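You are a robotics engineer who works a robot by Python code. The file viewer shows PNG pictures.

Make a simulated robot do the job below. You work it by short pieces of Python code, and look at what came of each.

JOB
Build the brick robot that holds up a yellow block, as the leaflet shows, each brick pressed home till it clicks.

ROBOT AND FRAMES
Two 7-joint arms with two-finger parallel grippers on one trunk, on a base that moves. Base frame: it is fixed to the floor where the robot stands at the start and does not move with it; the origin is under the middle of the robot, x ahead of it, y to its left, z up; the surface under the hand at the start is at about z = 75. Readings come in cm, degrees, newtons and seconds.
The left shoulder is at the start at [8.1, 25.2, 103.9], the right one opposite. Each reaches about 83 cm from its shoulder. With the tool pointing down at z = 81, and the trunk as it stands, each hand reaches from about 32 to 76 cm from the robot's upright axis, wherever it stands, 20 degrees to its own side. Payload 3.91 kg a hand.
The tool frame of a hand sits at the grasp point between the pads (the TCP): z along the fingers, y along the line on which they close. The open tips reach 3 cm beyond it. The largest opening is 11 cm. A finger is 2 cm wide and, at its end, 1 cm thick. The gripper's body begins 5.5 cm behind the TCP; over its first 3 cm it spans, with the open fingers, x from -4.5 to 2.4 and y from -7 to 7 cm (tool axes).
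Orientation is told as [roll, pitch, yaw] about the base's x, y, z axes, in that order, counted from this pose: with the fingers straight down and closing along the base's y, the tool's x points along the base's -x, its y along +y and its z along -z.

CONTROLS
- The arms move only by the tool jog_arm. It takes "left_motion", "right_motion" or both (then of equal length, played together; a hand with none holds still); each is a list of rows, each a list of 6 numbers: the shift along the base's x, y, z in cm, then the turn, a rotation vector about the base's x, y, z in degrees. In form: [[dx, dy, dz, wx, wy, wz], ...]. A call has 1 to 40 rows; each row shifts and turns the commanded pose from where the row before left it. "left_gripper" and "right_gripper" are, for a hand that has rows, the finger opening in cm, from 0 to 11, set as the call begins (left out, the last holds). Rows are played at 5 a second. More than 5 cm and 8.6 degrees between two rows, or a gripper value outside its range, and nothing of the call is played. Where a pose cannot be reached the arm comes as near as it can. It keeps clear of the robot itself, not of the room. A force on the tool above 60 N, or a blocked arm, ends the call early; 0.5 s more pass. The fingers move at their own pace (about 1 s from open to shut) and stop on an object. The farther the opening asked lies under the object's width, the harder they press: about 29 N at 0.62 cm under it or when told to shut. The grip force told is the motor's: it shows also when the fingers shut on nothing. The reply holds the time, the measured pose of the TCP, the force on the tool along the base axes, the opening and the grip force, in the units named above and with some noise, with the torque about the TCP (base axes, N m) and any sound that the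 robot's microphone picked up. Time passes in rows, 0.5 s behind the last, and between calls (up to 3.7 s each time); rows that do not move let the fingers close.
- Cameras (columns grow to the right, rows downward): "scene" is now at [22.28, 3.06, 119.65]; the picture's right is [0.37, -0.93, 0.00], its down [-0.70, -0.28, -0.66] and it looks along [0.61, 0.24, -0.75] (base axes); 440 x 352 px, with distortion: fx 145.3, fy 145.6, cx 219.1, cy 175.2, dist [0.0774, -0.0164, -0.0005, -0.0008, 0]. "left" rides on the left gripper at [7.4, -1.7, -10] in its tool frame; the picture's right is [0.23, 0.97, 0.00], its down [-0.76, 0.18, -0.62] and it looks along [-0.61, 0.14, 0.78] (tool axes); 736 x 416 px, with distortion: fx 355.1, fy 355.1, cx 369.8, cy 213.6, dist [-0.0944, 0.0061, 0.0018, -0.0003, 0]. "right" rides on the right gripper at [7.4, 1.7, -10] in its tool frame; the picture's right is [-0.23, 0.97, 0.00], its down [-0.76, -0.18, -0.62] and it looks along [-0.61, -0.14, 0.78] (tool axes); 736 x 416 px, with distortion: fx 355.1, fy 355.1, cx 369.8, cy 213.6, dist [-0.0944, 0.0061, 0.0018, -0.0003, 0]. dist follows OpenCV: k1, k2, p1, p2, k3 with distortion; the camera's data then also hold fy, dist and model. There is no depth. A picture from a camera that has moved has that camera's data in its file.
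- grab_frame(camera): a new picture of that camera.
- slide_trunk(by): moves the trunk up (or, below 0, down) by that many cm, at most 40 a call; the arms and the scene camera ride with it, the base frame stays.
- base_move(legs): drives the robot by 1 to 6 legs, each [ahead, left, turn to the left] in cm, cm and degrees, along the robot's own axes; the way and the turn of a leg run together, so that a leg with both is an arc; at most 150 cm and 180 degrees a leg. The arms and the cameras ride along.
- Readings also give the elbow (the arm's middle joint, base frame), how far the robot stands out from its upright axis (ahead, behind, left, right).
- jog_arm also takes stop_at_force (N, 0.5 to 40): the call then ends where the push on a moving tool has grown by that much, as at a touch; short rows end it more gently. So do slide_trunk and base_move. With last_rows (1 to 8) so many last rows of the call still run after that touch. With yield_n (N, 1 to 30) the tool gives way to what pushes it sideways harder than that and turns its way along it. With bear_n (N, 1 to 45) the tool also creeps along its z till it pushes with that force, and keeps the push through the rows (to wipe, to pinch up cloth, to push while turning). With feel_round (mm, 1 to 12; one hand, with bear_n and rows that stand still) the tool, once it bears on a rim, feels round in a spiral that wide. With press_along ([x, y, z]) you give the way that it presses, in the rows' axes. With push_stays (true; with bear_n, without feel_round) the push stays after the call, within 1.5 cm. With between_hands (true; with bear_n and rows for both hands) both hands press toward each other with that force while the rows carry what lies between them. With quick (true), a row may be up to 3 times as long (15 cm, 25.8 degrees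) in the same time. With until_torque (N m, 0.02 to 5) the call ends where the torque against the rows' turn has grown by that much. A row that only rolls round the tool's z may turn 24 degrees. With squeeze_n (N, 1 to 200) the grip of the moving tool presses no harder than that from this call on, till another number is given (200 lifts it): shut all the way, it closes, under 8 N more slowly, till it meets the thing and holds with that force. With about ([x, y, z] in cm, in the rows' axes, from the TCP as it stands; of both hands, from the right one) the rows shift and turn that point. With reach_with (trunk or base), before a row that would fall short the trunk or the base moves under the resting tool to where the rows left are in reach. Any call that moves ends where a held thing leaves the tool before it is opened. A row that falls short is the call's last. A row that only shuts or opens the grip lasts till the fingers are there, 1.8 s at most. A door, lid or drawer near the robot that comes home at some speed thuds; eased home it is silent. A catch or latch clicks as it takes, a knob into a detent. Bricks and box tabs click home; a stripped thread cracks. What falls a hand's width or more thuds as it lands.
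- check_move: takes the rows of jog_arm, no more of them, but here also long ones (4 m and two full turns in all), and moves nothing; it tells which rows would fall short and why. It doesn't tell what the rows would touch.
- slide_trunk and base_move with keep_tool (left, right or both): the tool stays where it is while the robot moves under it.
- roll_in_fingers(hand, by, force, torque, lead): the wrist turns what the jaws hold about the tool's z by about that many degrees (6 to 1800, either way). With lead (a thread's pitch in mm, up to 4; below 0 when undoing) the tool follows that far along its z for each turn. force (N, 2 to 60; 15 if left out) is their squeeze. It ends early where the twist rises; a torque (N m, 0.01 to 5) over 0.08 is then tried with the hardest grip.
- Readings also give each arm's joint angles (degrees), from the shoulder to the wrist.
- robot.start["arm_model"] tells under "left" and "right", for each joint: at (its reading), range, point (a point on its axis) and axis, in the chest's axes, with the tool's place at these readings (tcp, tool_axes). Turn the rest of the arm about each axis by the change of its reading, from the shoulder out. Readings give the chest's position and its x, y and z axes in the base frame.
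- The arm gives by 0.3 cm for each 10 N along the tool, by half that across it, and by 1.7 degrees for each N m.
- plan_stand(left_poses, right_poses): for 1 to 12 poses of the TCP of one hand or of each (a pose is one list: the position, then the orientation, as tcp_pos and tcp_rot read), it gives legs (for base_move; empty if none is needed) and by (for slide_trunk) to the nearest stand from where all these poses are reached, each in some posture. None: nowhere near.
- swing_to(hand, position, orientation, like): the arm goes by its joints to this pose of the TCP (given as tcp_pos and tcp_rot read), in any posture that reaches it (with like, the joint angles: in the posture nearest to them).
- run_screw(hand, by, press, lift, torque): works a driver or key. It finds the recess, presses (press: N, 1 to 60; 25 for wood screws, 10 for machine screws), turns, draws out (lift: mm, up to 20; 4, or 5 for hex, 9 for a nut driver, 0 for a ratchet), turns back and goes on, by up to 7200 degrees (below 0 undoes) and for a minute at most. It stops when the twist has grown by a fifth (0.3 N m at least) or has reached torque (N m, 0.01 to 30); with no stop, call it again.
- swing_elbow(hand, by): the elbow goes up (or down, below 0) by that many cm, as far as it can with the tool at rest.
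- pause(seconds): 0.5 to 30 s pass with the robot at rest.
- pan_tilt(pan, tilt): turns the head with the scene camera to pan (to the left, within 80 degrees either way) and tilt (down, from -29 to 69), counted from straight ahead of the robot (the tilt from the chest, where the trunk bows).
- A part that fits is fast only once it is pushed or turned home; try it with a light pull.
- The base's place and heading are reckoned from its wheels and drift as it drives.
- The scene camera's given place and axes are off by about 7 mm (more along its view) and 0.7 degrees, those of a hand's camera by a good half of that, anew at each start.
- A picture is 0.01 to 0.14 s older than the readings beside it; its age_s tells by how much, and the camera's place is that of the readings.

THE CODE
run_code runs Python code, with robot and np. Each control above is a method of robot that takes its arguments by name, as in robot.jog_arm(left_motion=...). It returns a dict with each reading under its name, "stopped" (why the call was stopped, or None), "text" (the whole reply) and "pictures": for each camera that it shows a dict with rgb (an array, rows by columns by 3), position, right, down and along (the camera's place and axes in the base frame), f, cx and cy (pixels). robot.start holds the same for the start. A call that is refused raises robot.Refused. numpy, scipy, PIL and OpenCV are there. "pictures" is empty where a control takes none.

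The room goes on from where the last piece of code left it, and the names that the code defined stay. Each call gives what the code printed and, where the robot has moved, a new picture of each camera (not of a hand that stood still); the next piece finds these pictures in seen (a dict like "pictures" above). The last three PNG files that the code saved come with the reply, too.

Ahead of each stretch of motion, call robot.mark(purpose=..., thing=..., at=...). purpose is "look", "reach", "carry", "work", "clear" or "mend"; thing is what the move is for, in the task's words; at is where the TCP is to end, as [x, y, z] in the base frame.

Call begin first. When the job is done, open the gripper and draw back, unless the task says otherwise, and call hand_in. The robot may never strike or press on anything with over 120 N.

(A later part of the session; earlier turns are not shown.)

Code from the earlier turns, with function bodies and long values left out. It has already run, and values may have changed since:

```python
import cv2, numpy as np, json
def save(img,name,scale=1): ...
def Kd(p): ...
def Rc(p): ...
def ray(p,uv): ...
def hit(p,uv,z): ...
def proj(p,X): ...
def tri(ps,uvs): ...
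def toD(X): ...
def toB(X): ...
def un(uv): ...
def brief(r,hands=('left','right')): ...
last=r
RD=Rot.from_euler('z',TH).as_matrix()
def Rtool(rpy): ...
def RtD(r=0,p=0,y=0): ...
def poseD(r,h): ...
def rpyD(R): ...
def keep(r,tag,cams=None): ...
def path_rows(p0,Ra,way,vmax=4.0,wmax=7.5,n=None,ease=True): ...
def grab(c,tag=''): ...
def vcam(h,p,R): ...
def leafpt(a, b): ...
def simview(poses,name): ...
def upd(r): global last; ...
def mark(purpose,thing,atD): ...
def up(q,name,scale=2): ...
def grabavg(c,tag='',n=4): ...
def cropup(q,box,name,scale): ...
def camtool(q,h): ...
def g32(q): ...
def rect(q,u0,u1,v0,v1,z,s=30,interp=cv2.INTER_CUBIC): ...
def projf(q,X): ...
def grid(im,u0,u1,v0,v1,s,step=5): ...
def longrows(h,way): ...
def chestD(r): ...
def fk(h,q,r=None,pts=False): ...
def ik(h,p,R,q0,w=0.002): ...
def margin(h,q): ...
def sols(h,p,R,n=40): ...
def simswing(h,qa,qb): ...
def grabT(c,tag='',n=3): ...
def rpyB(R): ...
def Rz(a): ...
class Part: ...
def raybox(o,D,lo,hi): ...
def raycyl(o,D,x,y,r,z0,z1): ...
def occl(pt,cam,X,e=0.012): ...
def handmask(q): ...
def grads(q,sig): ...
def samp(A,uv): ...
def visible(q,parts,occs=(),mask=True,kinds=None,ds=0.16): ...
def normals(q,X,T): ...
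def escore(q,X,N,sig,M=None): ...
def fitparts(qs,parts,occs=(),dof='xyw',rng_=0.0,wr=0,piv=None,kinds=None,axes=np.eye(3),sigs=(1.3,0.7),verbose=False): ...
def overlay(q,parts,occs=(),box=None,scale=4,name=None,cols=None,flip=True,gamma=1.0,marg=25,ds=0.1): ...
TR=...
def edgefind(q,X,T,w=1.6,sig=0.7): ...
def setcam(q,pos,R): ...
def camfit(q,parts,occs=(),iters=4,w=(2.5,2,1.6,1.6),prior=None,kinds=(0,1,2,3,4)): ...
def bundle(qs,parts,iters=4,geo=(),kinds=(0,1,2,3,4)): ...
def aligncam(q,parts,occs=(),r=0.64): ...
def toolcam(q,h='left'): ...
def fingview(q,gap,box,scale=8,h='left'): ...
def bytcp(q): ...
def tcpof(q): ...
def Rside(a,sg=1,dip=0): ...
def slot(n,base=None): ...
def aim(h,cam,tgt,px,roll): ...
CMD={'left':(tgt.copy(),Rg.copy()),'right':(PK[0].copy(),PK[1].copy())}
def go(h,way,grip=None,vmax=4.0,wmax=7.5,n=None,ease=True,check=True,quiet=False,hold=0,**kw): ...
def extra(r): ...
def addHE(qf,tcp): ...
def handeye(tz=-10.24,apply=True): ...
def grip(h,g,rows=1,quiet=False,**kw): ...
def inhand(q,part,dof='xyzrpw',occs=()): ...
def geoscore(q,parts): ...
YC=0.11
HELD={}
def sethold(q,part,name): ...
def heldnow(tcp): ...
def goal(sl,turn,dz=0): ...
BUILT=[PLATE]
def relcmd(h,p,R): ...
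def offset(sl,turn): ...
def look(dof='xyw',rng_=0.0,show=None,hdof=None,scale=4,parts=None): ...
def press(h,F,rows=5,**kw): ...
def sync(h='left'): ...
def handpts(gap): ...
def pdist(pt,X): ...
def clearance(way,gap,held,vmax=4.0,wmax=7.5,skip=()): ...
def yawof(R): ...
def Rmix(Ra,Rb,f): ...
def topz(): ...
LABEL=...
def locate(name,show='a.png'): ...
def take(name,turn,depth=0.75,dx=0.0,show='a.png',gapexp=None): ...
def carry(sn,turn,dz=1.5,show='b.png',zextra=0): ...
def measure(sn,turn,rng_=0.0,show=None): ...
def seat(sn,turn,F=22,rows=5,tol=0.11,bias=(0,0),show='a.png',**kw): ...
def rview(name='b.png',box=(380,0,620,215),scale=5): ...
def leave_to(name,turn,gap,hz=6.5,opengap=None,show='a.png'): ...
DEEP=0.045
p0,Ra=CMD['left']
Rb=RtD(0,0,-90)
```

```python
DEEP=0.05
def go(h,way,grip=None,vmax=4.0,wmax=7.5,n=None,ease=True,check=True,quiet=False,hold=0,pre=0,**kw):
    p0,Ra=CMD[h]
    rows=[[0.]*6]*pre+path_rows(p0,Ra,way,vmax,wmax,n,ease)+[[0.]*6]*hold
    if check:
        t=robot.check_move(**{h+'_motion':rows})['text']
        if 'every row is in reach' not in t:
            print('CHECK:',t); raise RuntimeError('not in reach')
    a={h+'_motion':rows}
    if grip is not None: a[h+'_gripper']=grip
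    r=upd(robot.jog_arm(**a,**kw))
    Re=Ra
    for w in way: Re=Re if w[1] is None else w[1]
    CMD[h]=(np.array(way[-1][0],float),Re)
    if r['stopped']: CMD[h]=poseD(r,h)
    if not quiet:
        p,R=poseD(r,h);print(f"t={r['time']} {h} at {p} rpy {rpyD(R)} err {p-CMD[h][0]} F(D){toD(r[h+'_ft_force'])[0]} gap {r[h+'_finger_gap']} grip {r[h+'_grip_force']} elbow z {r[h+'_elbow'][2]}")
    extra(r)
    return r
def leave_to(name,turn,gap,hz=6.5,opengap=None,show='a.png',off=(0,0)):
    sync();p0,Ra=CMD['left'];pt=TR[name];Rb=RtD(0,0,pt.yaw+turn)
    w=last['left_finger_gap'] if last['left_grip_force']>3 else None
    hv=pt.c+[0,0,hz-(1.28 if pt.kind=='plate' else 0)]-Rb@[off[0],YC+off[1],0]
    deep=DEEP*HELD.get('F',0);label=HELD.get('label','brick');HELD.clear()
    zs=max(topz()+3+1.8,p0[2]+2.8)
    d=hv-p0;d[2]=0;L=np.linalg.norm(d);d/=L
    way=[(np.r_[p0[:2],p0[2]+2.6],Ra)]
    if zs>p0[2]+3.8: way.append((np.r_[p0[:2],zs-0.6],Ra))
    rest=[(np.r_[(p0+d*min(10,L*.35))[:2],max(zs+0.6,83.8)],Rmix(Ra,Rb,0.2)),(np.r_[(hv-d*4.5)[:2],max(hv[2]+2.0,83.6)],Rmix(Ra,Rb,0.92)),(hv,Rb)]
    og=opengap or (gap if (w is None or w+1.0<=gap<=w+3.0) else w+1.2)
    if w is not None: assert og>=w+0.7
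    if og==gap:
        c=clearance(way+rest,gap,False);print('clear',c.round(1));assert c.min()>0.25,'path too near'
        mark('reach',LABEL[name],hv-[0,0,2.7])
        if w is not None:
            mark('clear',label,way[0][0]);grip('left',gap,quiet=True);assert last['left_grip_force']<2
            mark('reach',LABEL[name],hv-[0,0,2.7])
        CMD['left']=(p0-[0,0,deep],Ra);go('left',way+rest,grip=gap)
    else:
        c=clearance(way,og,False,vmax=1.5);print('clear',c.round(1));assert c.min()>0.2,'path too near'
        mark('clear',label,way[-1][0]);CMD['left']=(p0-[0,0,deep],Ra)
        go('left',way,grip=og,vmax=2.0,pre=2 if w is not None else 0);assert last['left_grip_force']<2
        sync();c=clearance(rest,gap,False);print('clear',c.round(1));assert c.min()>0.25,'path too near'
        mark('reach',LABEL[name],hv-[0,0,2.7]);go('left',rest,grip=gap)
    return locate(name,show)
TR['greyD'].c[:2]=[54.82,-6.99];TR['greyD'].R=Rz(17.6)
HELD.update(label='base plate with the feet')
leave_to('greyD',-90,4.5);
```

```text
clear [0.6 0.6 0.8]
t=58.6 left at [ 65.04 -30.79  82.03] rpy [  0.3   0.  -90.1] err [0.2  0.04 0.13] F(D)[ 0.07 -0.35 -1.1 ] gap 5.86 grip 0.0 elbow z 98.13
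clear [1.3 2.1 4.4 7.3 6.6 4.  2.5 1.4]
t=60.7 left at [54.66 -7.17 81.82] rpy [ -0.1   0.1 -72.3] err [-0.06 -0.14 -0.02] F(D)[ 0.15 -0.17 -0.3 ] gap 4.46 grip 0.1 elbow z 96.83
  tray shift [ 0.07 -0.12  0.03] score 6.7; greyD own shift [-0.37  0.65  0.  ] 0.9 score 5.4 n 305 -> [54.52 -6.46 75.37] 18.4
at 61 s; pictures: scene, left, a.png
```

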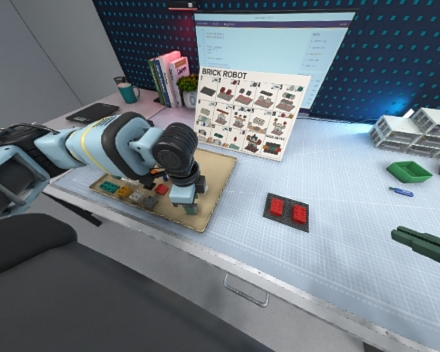

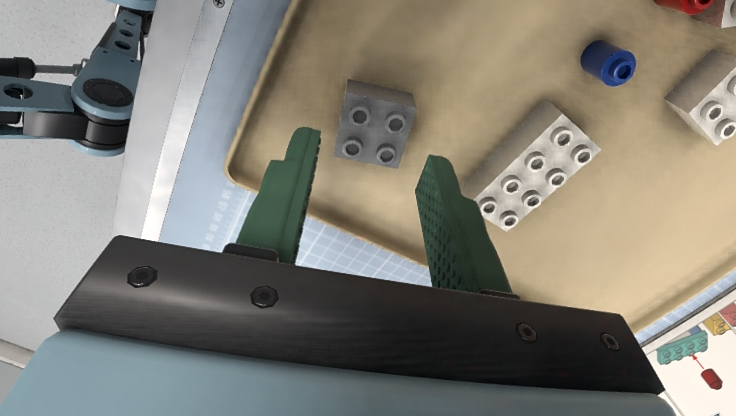

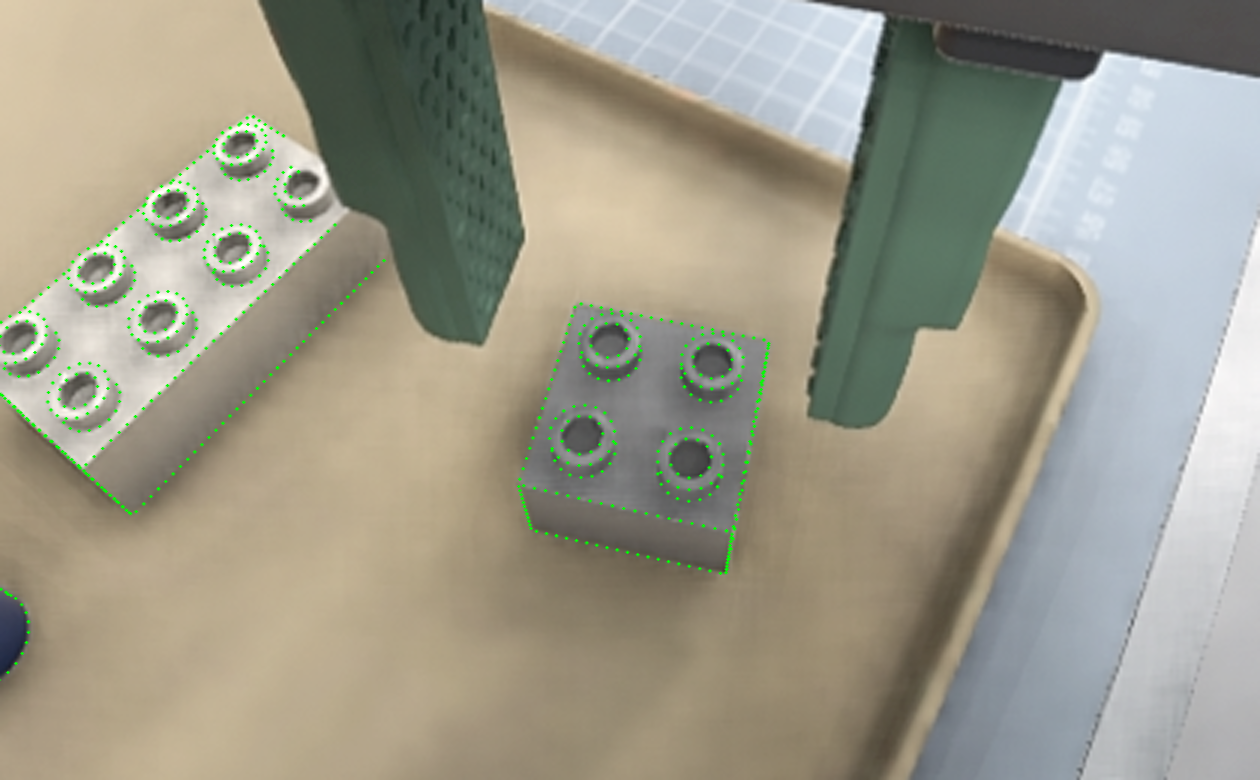

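```python
take('greyD',-90,show=None)
carry('legR',0,show=None)
r,d=seat('legR',0,F=11,tol=0.13);rview();
```

```text
t=62.3 left at [54.33 -6.41 79.11] rpy [ -0.1  -0.1 -71.5] err [-0.08  0.09 -0.01] F(D)[-0.07  0.89  0.2 ] gap 4.46 grip 0.2 elbow z 96.15
t=63.1 left grip-> gap 3.04 force 29.2 at [54.33 -6.41 79.11] rpy [ -0.1  -0.1 -71.5] F(D)[0.13 0.59 0.1 ] stop=None
  held greyD o [0.06 0.11 3.79] dz fit -0.05 rel [-89.91   0.1   -0.1 ] score 6.4
clear [3.5 3.9 4.  4.7 7.3 5.8 2.9 2.4 2.2 2.1 1.1]
t=65.9 left at [ 65.59 -37.2   82.77] rpy [  0.    0.  -89.8] err [-0.07  0.04  0.02] F(D)[ 0.17  0.15 -0.8 ] gap 3.04 grip 29.0 elbow z 98.93
  model [ 65.84 -34.03  74.93] 0.2 moved [ 0.07 -0.05  0.03] 0.14 score 8.95 1165
  held moved (tool) [-0.01 -0.    0.  ] [0.   0.   0.32] 9.15
  brick - slot: [-0.14  0.09  1.49] turn [ 0.1  -0.1   0.06]
t=66.9 left at [ 65.86 -37.34  81.93] rpy [ -0.1   0.  -89.8] err [ 0.12 -0.06  0.09] F(D)[-0.56  0.22 -0.2 ] gap 3.04 grip 29.1 elbow z 98.33
  model [ 65.88 -34.04  75.02] 0.24 moved [ 0.04 -0.    0.08] 0.04 score 8.93 1107
  held moved (tool) [-0.  0. -0.] [-0.    0.    0.19] 9.09
  brick - slot: [ 0.07 -0.05  0.56] turn [0.1  0.   0.12]
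t=68.2 press 11: moved [-0.04 -0.05 -0.76] at [ 65.82 -37.39  81.17] rpy [ -0.1  -0.1 -89.8] F(D)[-0.59  1.21 11.9 ] mean [-0.36, 0.21, 6.46] T(D)[0.03 0.04 0.01] gap 3.04 stop=None
  >> heard: click
  model [ 65.89 -34.13  74.84] 0.31 moved [ 0.01 -0.09 -0.18] 0.07 score 8.98 1094
  held moved (tool) [ 0.  0. -0.] [-0.    0.    0.18] 8.52
  brick - slot: [ 0.02 -0.01 -0.02] turn [0.   0.   0.14]
at 68 s; pictures: scene, left, a.png, b.png
```

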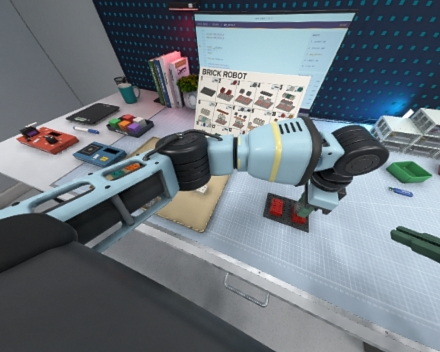

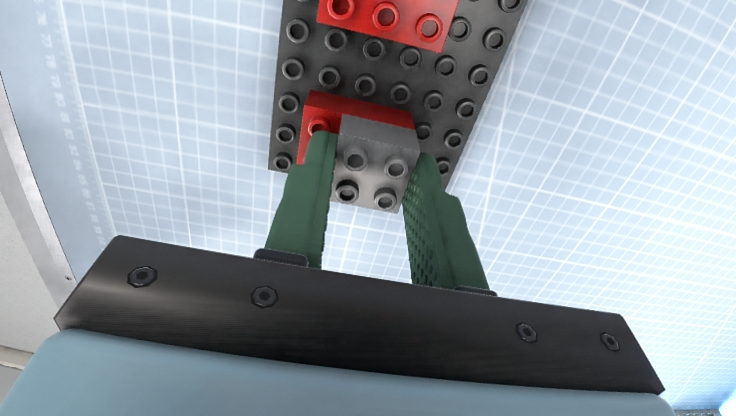

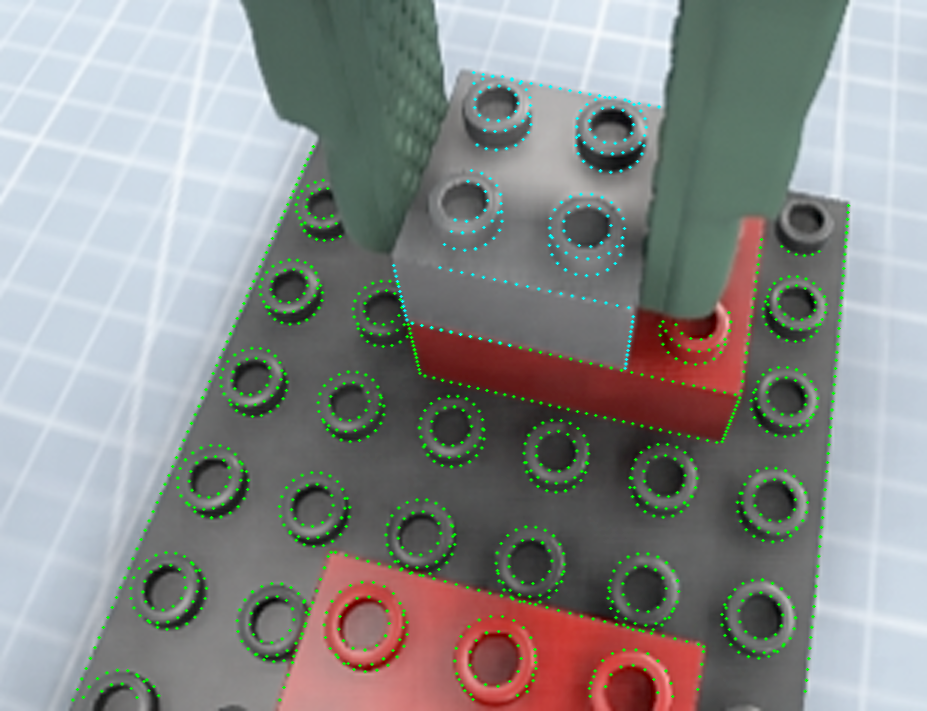

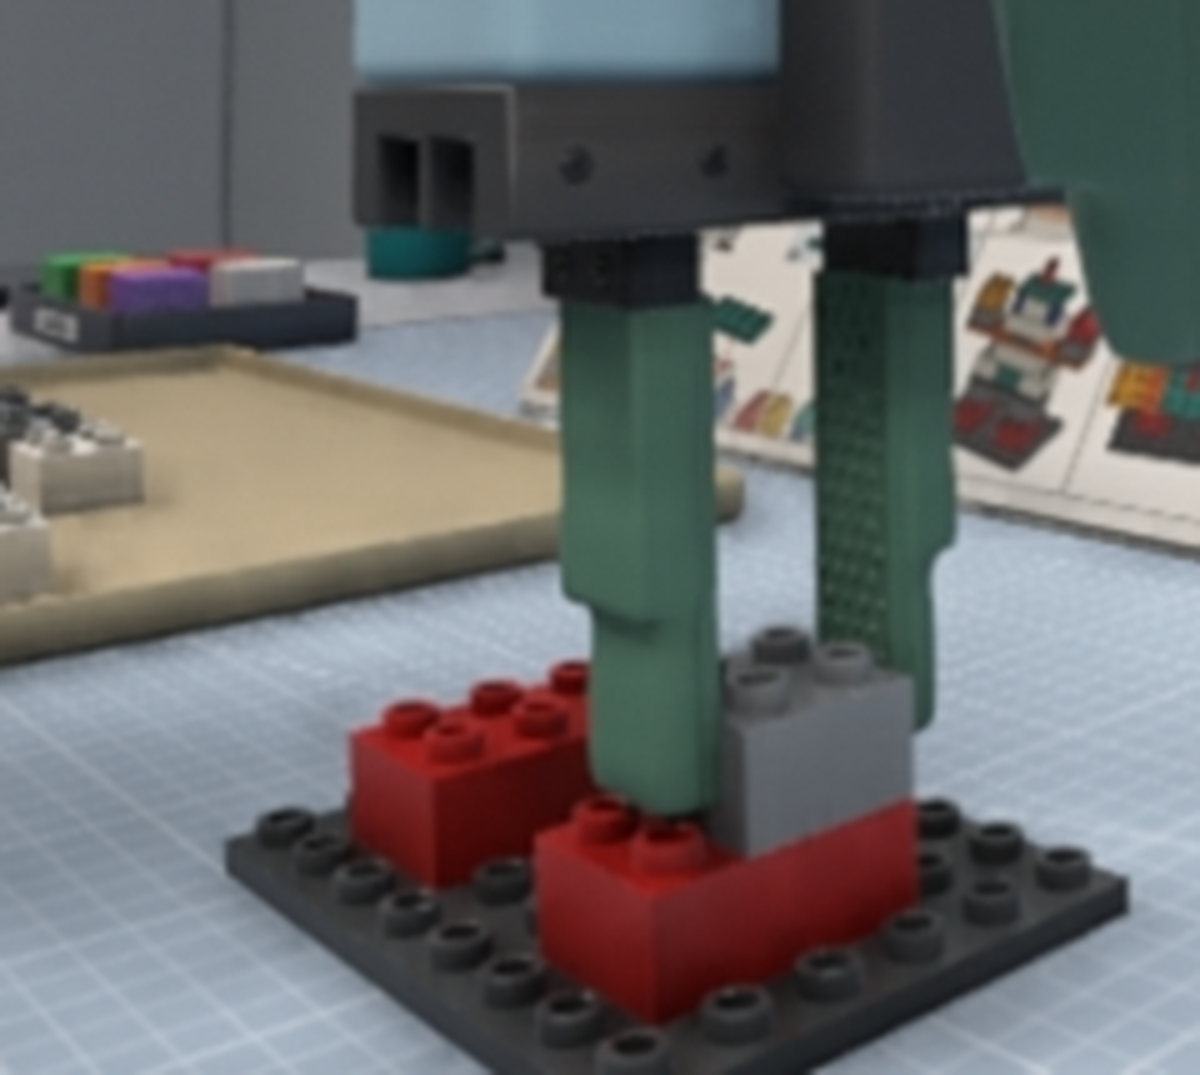

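```python
BUILT.append(slot('legR'))
leave_to('greyA',-90,4.2);
```

```text
clear [0.6 1.2 1.8 3.2 4.3 5.7 8.5 7.  4.5 4.1 4.  3.8 3.6 3.3 3.1 2.3 1.3]
t=73.1 left at [68.06 14.99 81.89] rpy [ -0.4   0.1 -94.2] err [0.   0.06 0.02] F(D)[-0.39 -0.17 -0.6 ] gap 4.26 grip 0.1 elbow z 99.57
  tray shift [-0.02  0.15 -0.1 ] score 9.9; greyA own shift [0.01 0.02 0.  ] 0.3 score 6.6 n 306 -> [68.15 15.09 75.27] -3.9
at 73 s; pictures: scene, left, a.png
```

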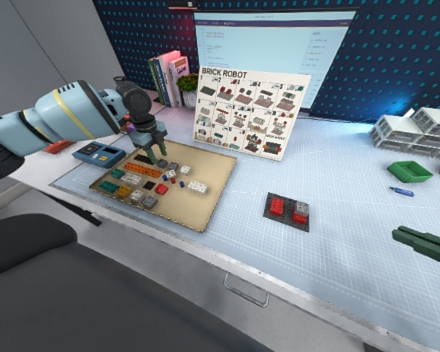

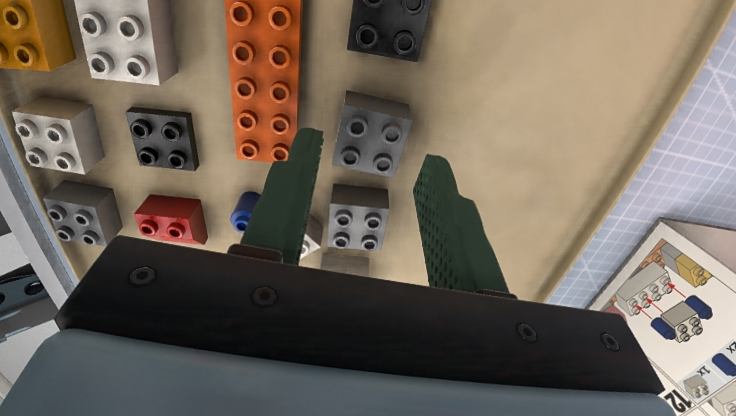

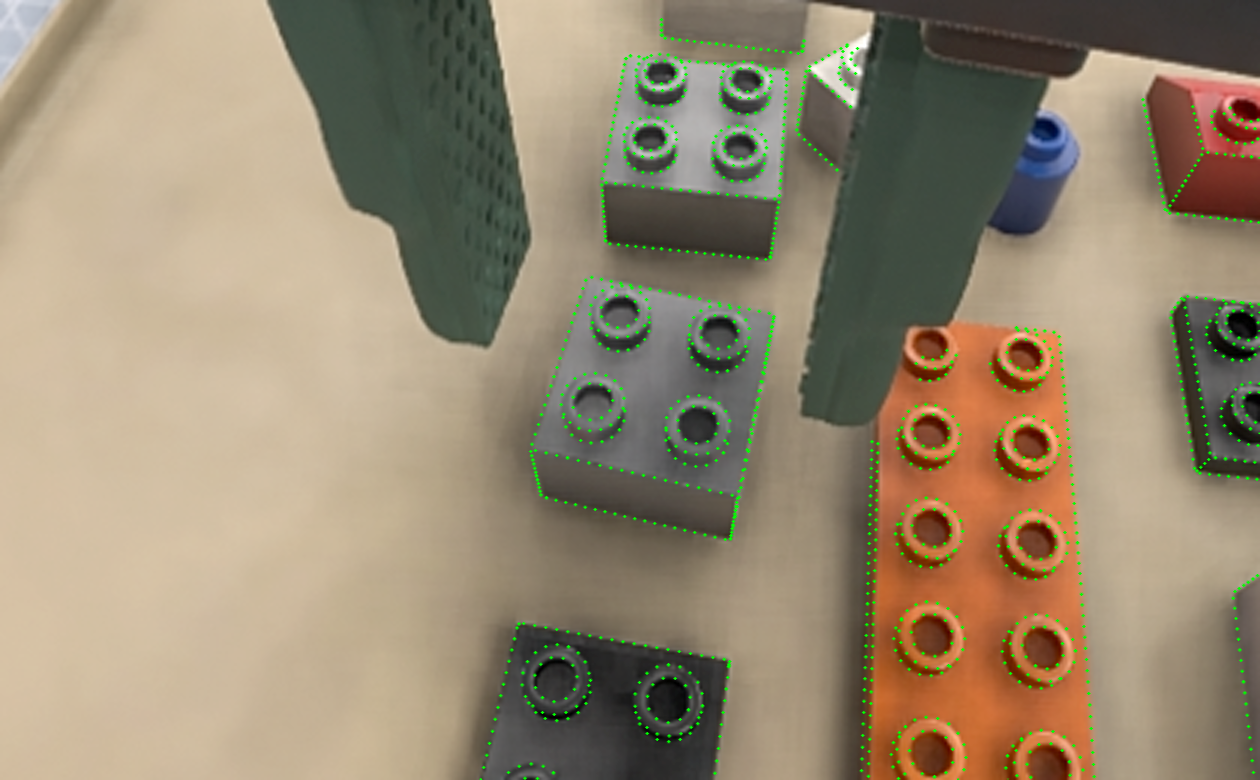

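```python
take('greyA',-90,show=None)
carry('legL',0,show=None)
r,d=seat('legL',0,F=8,tol=0.13)
if 'heard' not in r:
    r=press('left',14);HELD['F']=14;measure('legL',0,show='a.png')
rview();
```

```text
t=74.7 left at [67.97 15.03 79.1 ] rpy [  0.3  -0.1 -94.2] err [-0.07 -0.06  0.08] F(D)[-0.   -0.54  0.  ] gap 4.26 grip 0.0 elbow z 98.59
t=75.3 left grip-> gap 3.04 force 28.7 at [67.97 15.03 79.08] rpy [  0.3  -0.1 -94.2] F(D)[ 0.95  0.48 -0.6 ] stop=None
  held greyA o [0.03 0.11 3.87] dz fit -0.06 rel [-89.9   0.1   0.3] score 7.4
clear [1.1 1.8 1.6 2.4 2.8 3.1 3.6 3.8 4.  4.8 7.6 7.  4.4 3.3 2.9 1.1]
t=79.0 left at [ 65.77 -31.03  82.64] rpy [  0.3  -0.1 -89.7] err [ 0.02 -0.07 -0.13] F(D)[ 0.8  -0.43  0.2 ] gap 3.04 grip 29.2 elbow z 98.22
  model [ 65.89 -34.05  74.97] 0.37 moved [-0.    0.07  0.13] 0.07 score 8.67 1081
  held moved (tool) [-0. -0. -0.] [0.   0.   0.42] 10.17
  brick - slot: [ 0.03 -0.15  1.24] turn [ 0.   -0.    0.03]
t=79.7 left at [ 65.88 -30.78  81.94] rpy [  0.2  -0.2 -89.9] err [ 0.14  0.1  -0.02] F(D)[ 0.32 -0.02 -0.1 ] gap 3.04 grip 28.9 elbow z 97.95
  model [ 65.95 -34.07  74.81] 0.18 moved [ 0.06 -0.02 -0.16] -0.19 score 9.01 956
  held moved (tool) [-0. -0. -0.] [-0.   -0.    0.28] 10.4
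  brick - slot: [0.06 0.11 0.7 ] turn [-0.1   0.1   0.17]
t=80.9 press 8: moved [-0.01 -0.03 -0.26] at [ 65.87 -30.81  81.68] rpy [  0.3  -0.2 -89.9] F(D)[-0.83  1.95  8.5 ] mean [-0.39, 0.5, 5.43] T(D)[0.02 0.05 0.  ] gap 3.04 stop=None
  model [ 65.94 -34.09  74.9 ] 0.18 moved [-0.   -0.02  0.09] -0.0 score 8.63 955
  held moved (tool) [-0. -0.  0.] [-0.   -0.    0.18] 10.18
  brick - slot: [0.06 0.1  0.35] turn [-0.1  -0.    0.26]
t=82.1 press 14: moved [-0.01  0.    0.  ] at [ 65.86 -30.8   81.68] rpy [  0.4  -0.3 -89.9] F(D)[-0.81  1.73 13.6 ] mean [-1.24, 1.62, 12.84] T(D)[ 0.06  0.04 -0.03] gap 3.04 stop=None
  model [ 65.94 -34.1   74.9 ] 0.19 moved [ 0.   -0.01  0.  ] 0.01 score 8.57 954
  held moved (tool) [-0. -0. -0.] [ 0.   -0.    0.06] 10.09
  brick - slot: [0.06 0.1  0.35] turn [-0.2  -0.1   0.28]
at 82 s; pictures: scene, left, a.png, b.png
```

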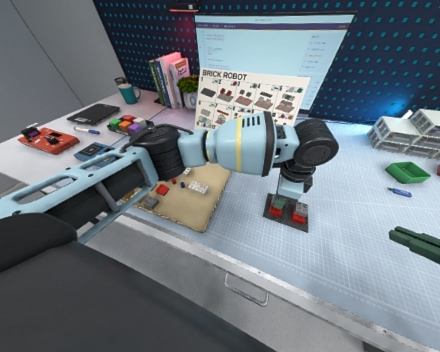

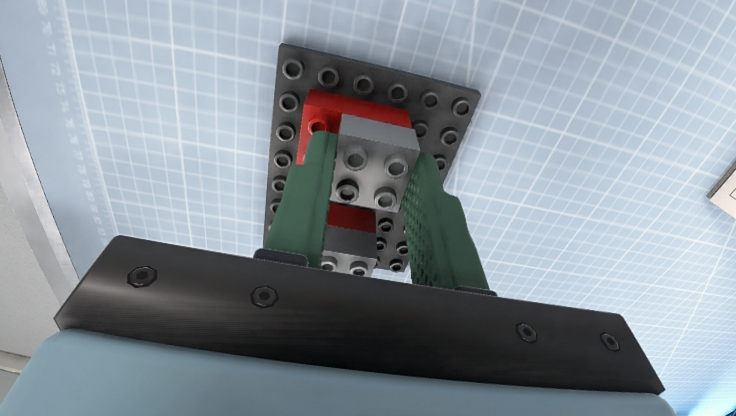

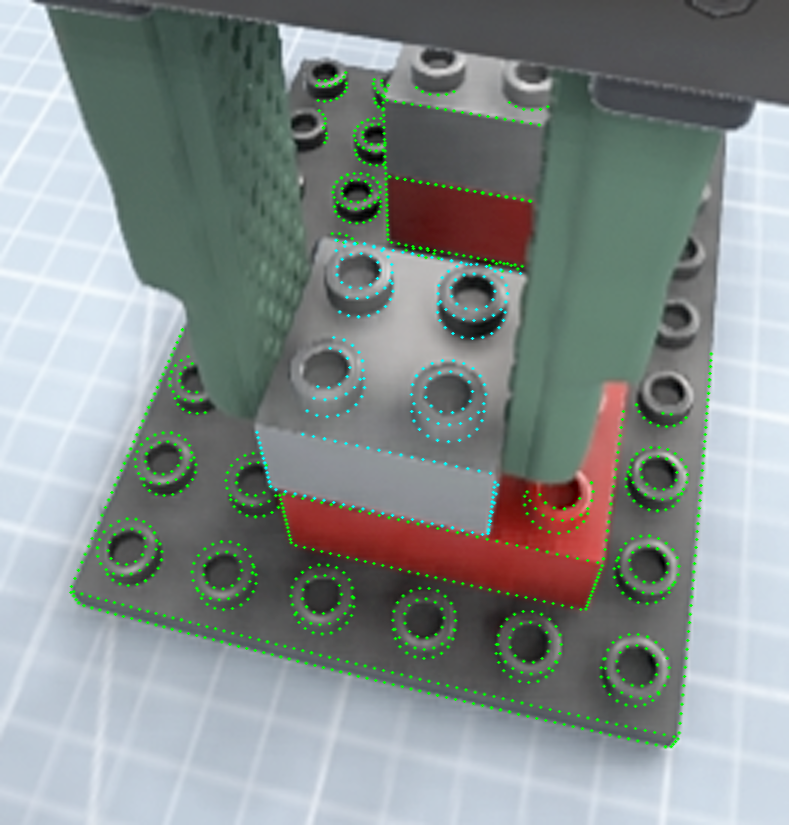

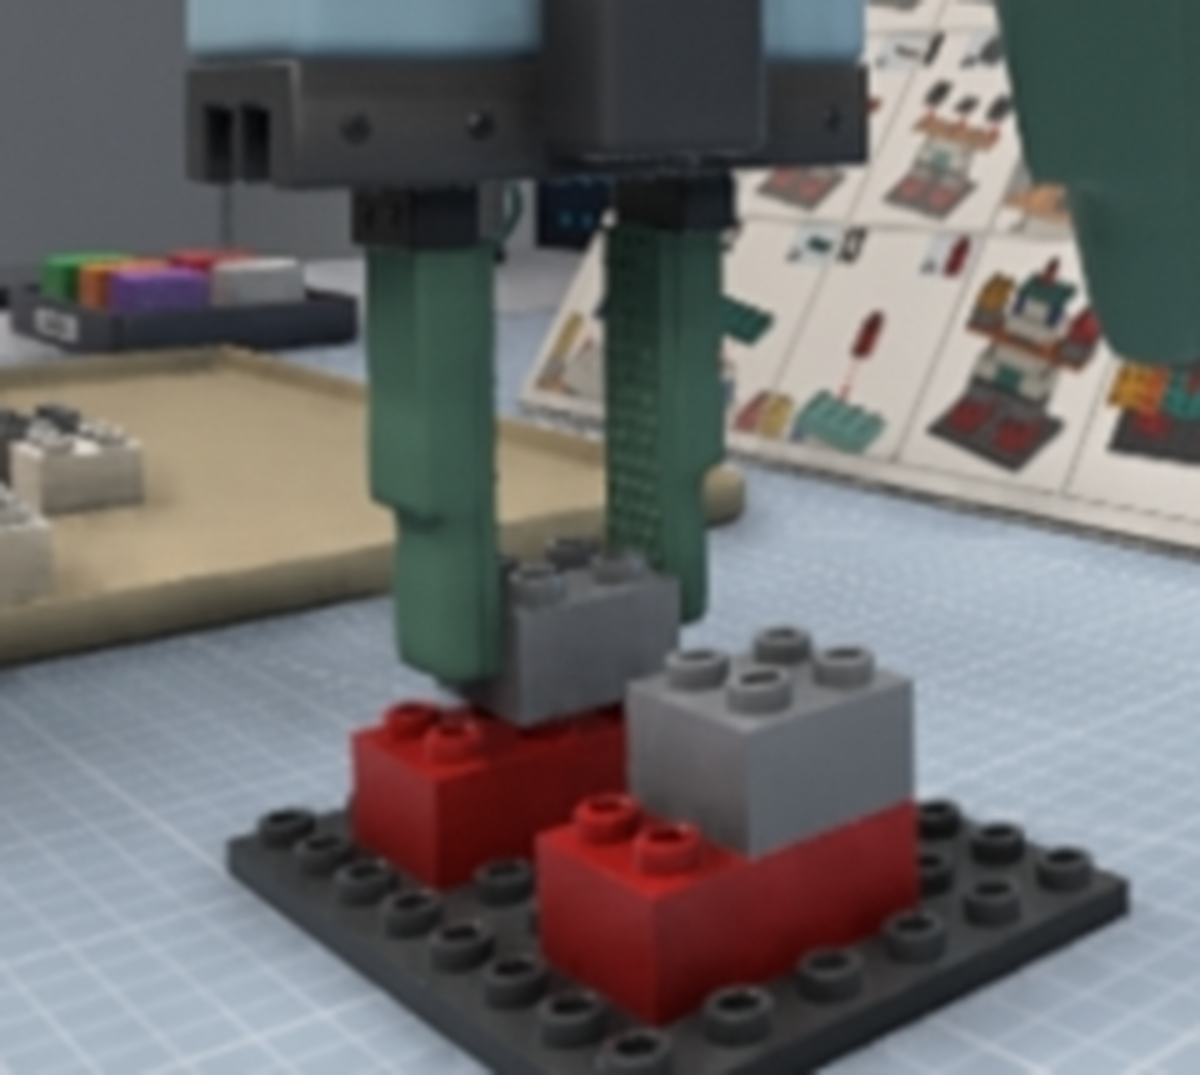

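```python
def slidepress(dxy,F,rows=5,light=2.5):
    z0=poseD(last,'left')[0];st=list(RD@np.r_[dxy,0]/2)+[0,0,0]
    r=upd(robot.jog_arm(left_motion=[st,st],bear_n=light));p,R=poseD(r,'left');print('slide',p-z0,toD(r['left_ft_force'])[0]);extra(r)
    r2=press('left',F,rows);HELD['F']=F;return r2
mark('mend','grey 2x2 brick (left leg)',goal(slot('legL'),0)[0])
r=slidepress([-0.06,-0.15],14);measure('legL',0,show='a.png');rview();
```

```text
slide [-0.13 -0.09 -0.15] [0.49 1.74 3.7 ]
t=84.1 press 14: moved [-0.02  0.01  0.  ] at [ 65.71 -30.88  81.53] rpy [  0.5  -0.3 -89.9] F(D)[ 1.38  2.89 14.2 ] mean [0.53, 2.57, 11.69] T(D)[-0.   -0.03  0.  ] gap 3.04 stop=None
  model [ 65.81 -34.15  74.74] 0.15 moved [-0.14 -0.05 -0.16] -0.04 score 8.48 949
  held moved (tool) [-0.  0.  0.] [-0.    0.   -0.01] 10.07
  brick - slot: [0.05 0.07 0.36] turn [-0.2  -0.2   0.31]
at 84 s; pictures: scene, a.png, b.png
```

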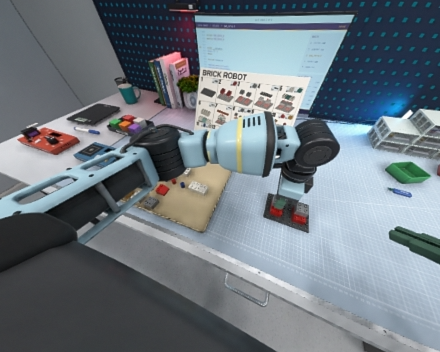

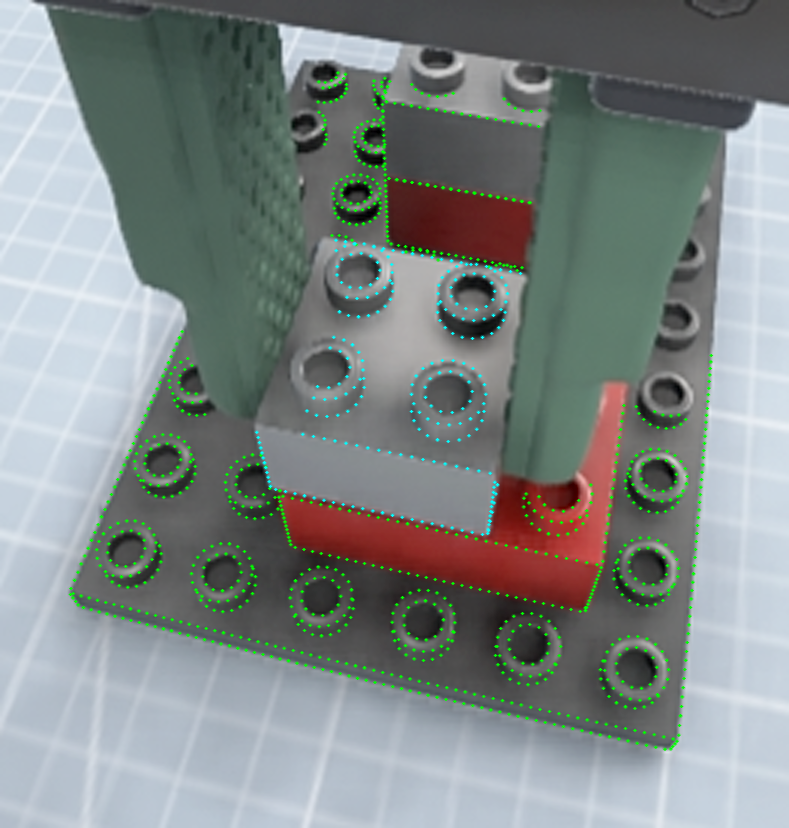

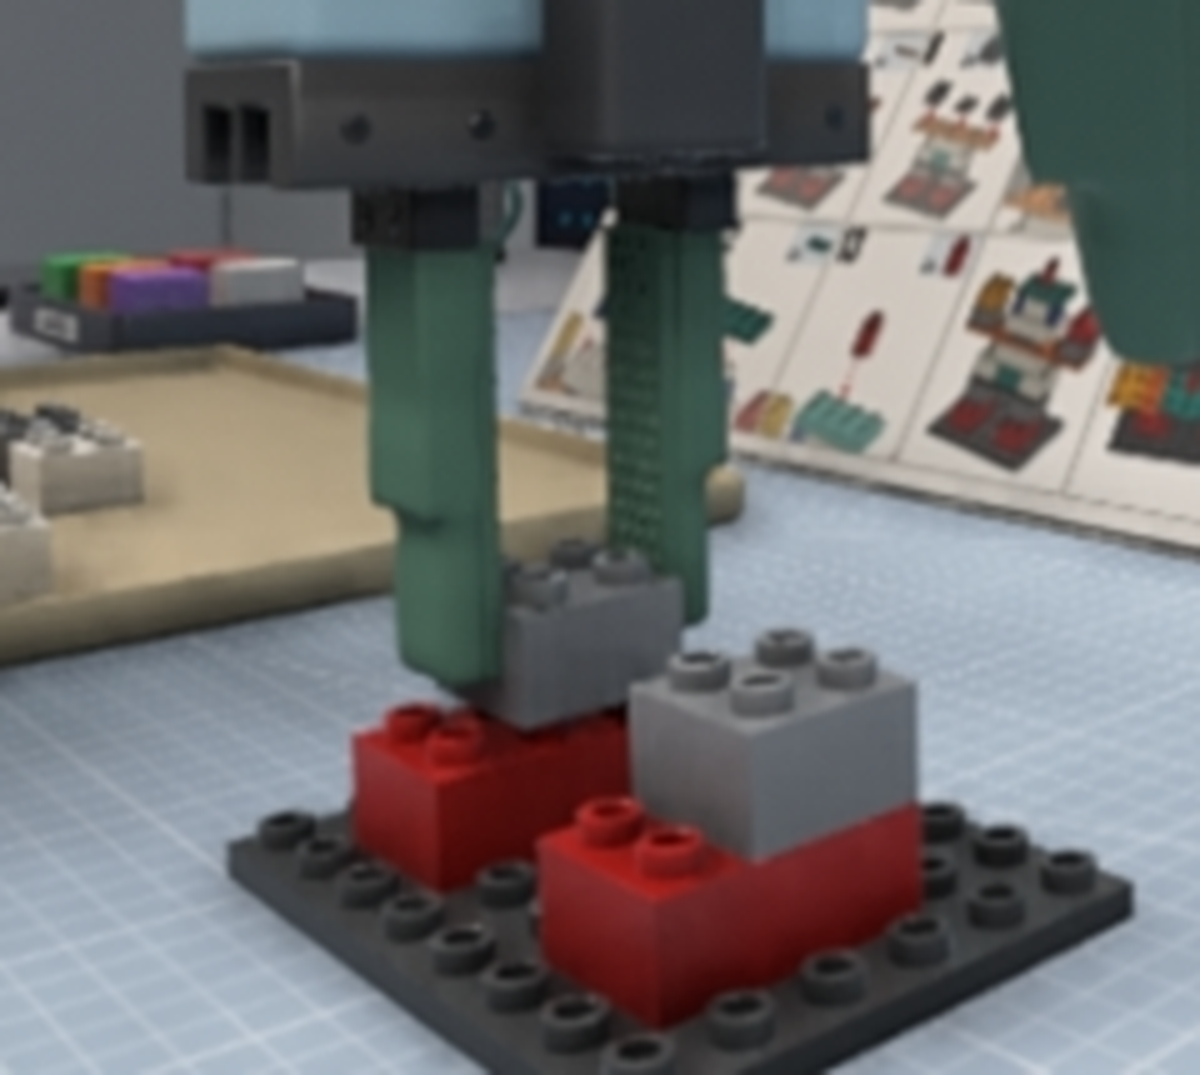

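```python
CORR=[]
def nudge(d,n=1,dR=None,**kw):
    """shift by d (desk axes) with no turn unless asked"""
    w=np.zeros(3) if dR is None else RD@np.array(dR,float)
    rows=[list(RD@np.array(d,float)/n)+list(w/n)]*n
    r=upd(robot.jog_arm(left_motion=rows,**kw));extra(r);sync();return r
def align(sn,turn,d,a,tol=0.07,zt=0.55,maxit=5,bias=(0,0)):
    rnd=HELD['part'].kind=='round';b=np.r_[bias,0];L=max(HELD['part'].half())
    for k in range(maxit):
        e=d-b;ok=np.hypot(e[0],e[1])+(0 if rnd else abs(np.radians(a[2]))*(L-0.8)*0.5)<tol
        if ok and d[2]<1.0: return d,a
        dz=zt-d[2]
        if abs(dz)<0.12 or (d[2]<0.75 and d[2]>0.42): dz=0
        mv=np.array([-e[0],-e[1],dz]);dR=np.zeros(3)
        if not rnd and abs(np.radians(a[2]))*(L-0.8)>0.025: dR[2]=-a[2]
        for i in(0,1):
            if abs(a[i])>0.9 or (abs(a[i])>0.45 and d[2]>1.0): dR[i]=-a[i]
        if dR.any():
            Rt=poseD(last,'left')[1];arm=Rt@HELD['o'];mv=mv-np.cross(np.radians(dR),arm)
        j0=np.array(last['left_joint angles'])
        r=nudge(mv,n=max(1,int(np.ceil(np.linalg.norm(mv)/0.45))),dR=dR,stop_at_force=6)
        d0=d;d,a=measure(sn,turn)
        CORR.append((mv,dR,d-d0,np.array(last['left_joint angles'])-j0));print('   asked',mv,dR,'got',d-d0)
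        if r['stopped']: raise RuntimeError('touched early')
    e=d-b
    if np.hypot(e[0],e[1])<tol: return d,a
    raise RuntimeError('not aligned')
nudge([-0.05,-0.07,0.7+0.25],n=2)
d,a=measure('legL',0)
d,a=align('legL',0,d,a)
```

```text
model [ 65.76 -34.34  74.9 ] 0.22 moved [-0.04 -0.19  0.17] 0.07 score 8.72 991
  held moved (tool) [ 0. -0. -0.] [-0.    0.    0.02] 10.36
  brick - slot: [-0.08 -0.13  0.56] turn [-0.    0.1   0.25]
  model [ 65.83 -34.33  74.85] 0.2 moved [ 0.06  0.   -0.05] -0.02 score 8.82 961
  held moved (tool) [ 0. -0. -0.] [-0.    0.    0.04] 10.36
  brick - slot: [0.02 0.09 0.58] turn [-0.    0.1   0.29]
   asked [0.08 0.13 0.  ] [0. 0. 0.] got [0.1  0.22 0.02]
  model [ 65.74 -34.26  74.98] 0.22 moved [-0.08  0.07  0.13] 0.02 score 8.66 970
  held moved (tool) [ 0. -0. -0.] [ 0.   -0.   -0.01] 10.12
  brick - slot: [ 0.04 -0.01  0.57] turn [-0.    0.1   0.27]
   asked [-0.02 -0.09  0.  ] [0. 0. 0.] got [ 0.02 -0.1  -0.01]
at 86 s; pictures: scene
```

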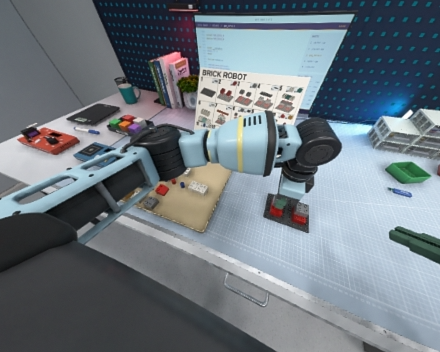

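```python
mark('work','grey 2x2 brick (press home)',goal(slot('legL'),0)[0])
r=press('left',9);HELD['F']=9;d,a=measure('legL',0)
if 'heard' not in r and np.hypot(d[0],d[1])<0.07:
    r=press('left',14);HELD['F']=14;d,a=measure('legL',0)
rview();
```

```text
t=87.3 press 9: moved [ 0.09  0.03 -0.37] at [ 65.74 -31.07  81.61] rpy [  0.3  -0.1 -89.9] F(D)[-0.63  1.65  8.4 ] mean [-0.48, 0.53, 6.26] T(D)[ 0.01 -0.    0.  ] gap 3.04 stop=None
  model [ 65.85 -34.21  74.93] 0.1 moved [ 0.11  0.05 -0.05] -0.12 score 8.69 958
  held moved (tool) [-0.  0.  0.] [-0.    0.   -0.06] 10.39
  brick - slot: [ 0.02 -0.03  0.25] turn [-0.   -0.    0.36]
t=88.5 press 14: moved [-0.06  0.02 -0.26] at [ 65.68 -31.05  81.35] rpy [  0.3  -0.1 -89.9] F(D)[-0.83  1.41 14.9 ] mean [-1.26, 1.07, 10.69] T(D)[0.14 0.08 0.02] gap 3.04 stop=None
  >> heard: click
  model [ 65.8  -34.19  74.96] 0.11 moved [-0.05  0.03  0.03] 0.01 score 8.45 942
  held moved (tool) [-0.  0.  0.] [-0.    0.   -0.03] 9.51
  brick - slot: [ 0.02 -0.03 -0.04] turn [-0.   -0.    0.33]
at 89 s; pictures: scene, left, b.png
```

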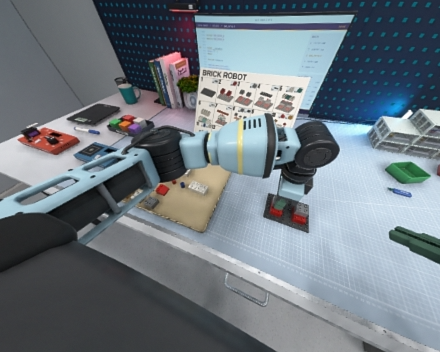

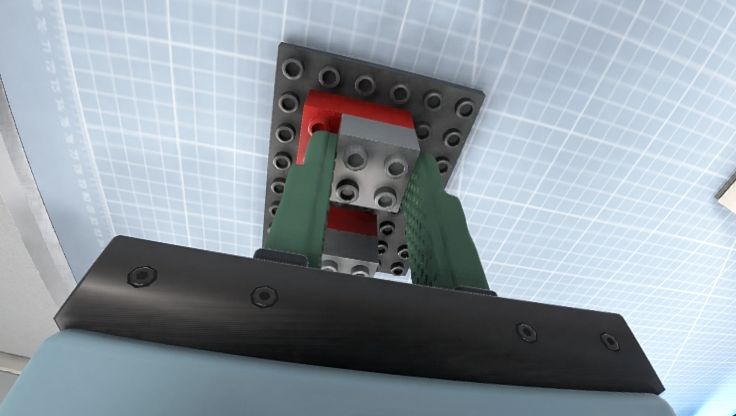

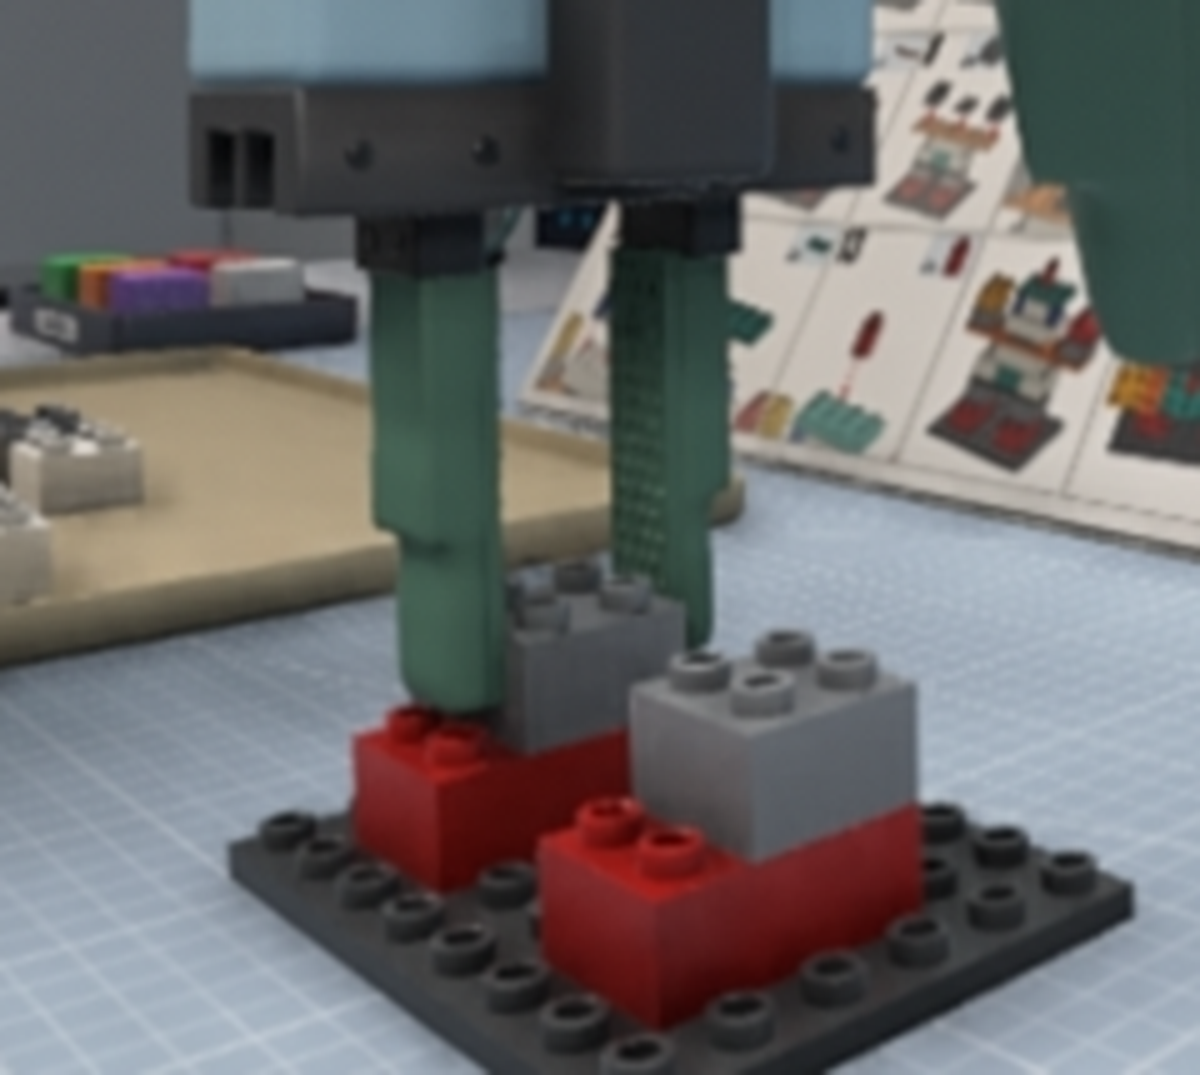

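```python
BUILT.append(slot('legL'))
leave_to('black',-90,4.2);
```

```text
clear [0.6 1.2 1.8 3.  6.5 9.  6.  4.5 4.4 4.3 4.1 3.9 3.7 3.6 4.5 4.1 2.7 1.3]
t=93.7 left at [67.97 23.61 80.5 ] rpy [  0.1   0.1 -90. ] err [0.01 0.08 0.01] F(D)[ 0.44 -0.5  -0.5 ] gap 4.23 grip 0.1 elbow z 99.95
  tray shift [0.02 0.06 0.09] score 10.1; black own shift [ 0. -0.  0.] 0.2 score 9.7 n 709 -> [68.09 23.58 75.37] -0.2
at 94 s; pictures: scene, left, a.png
```

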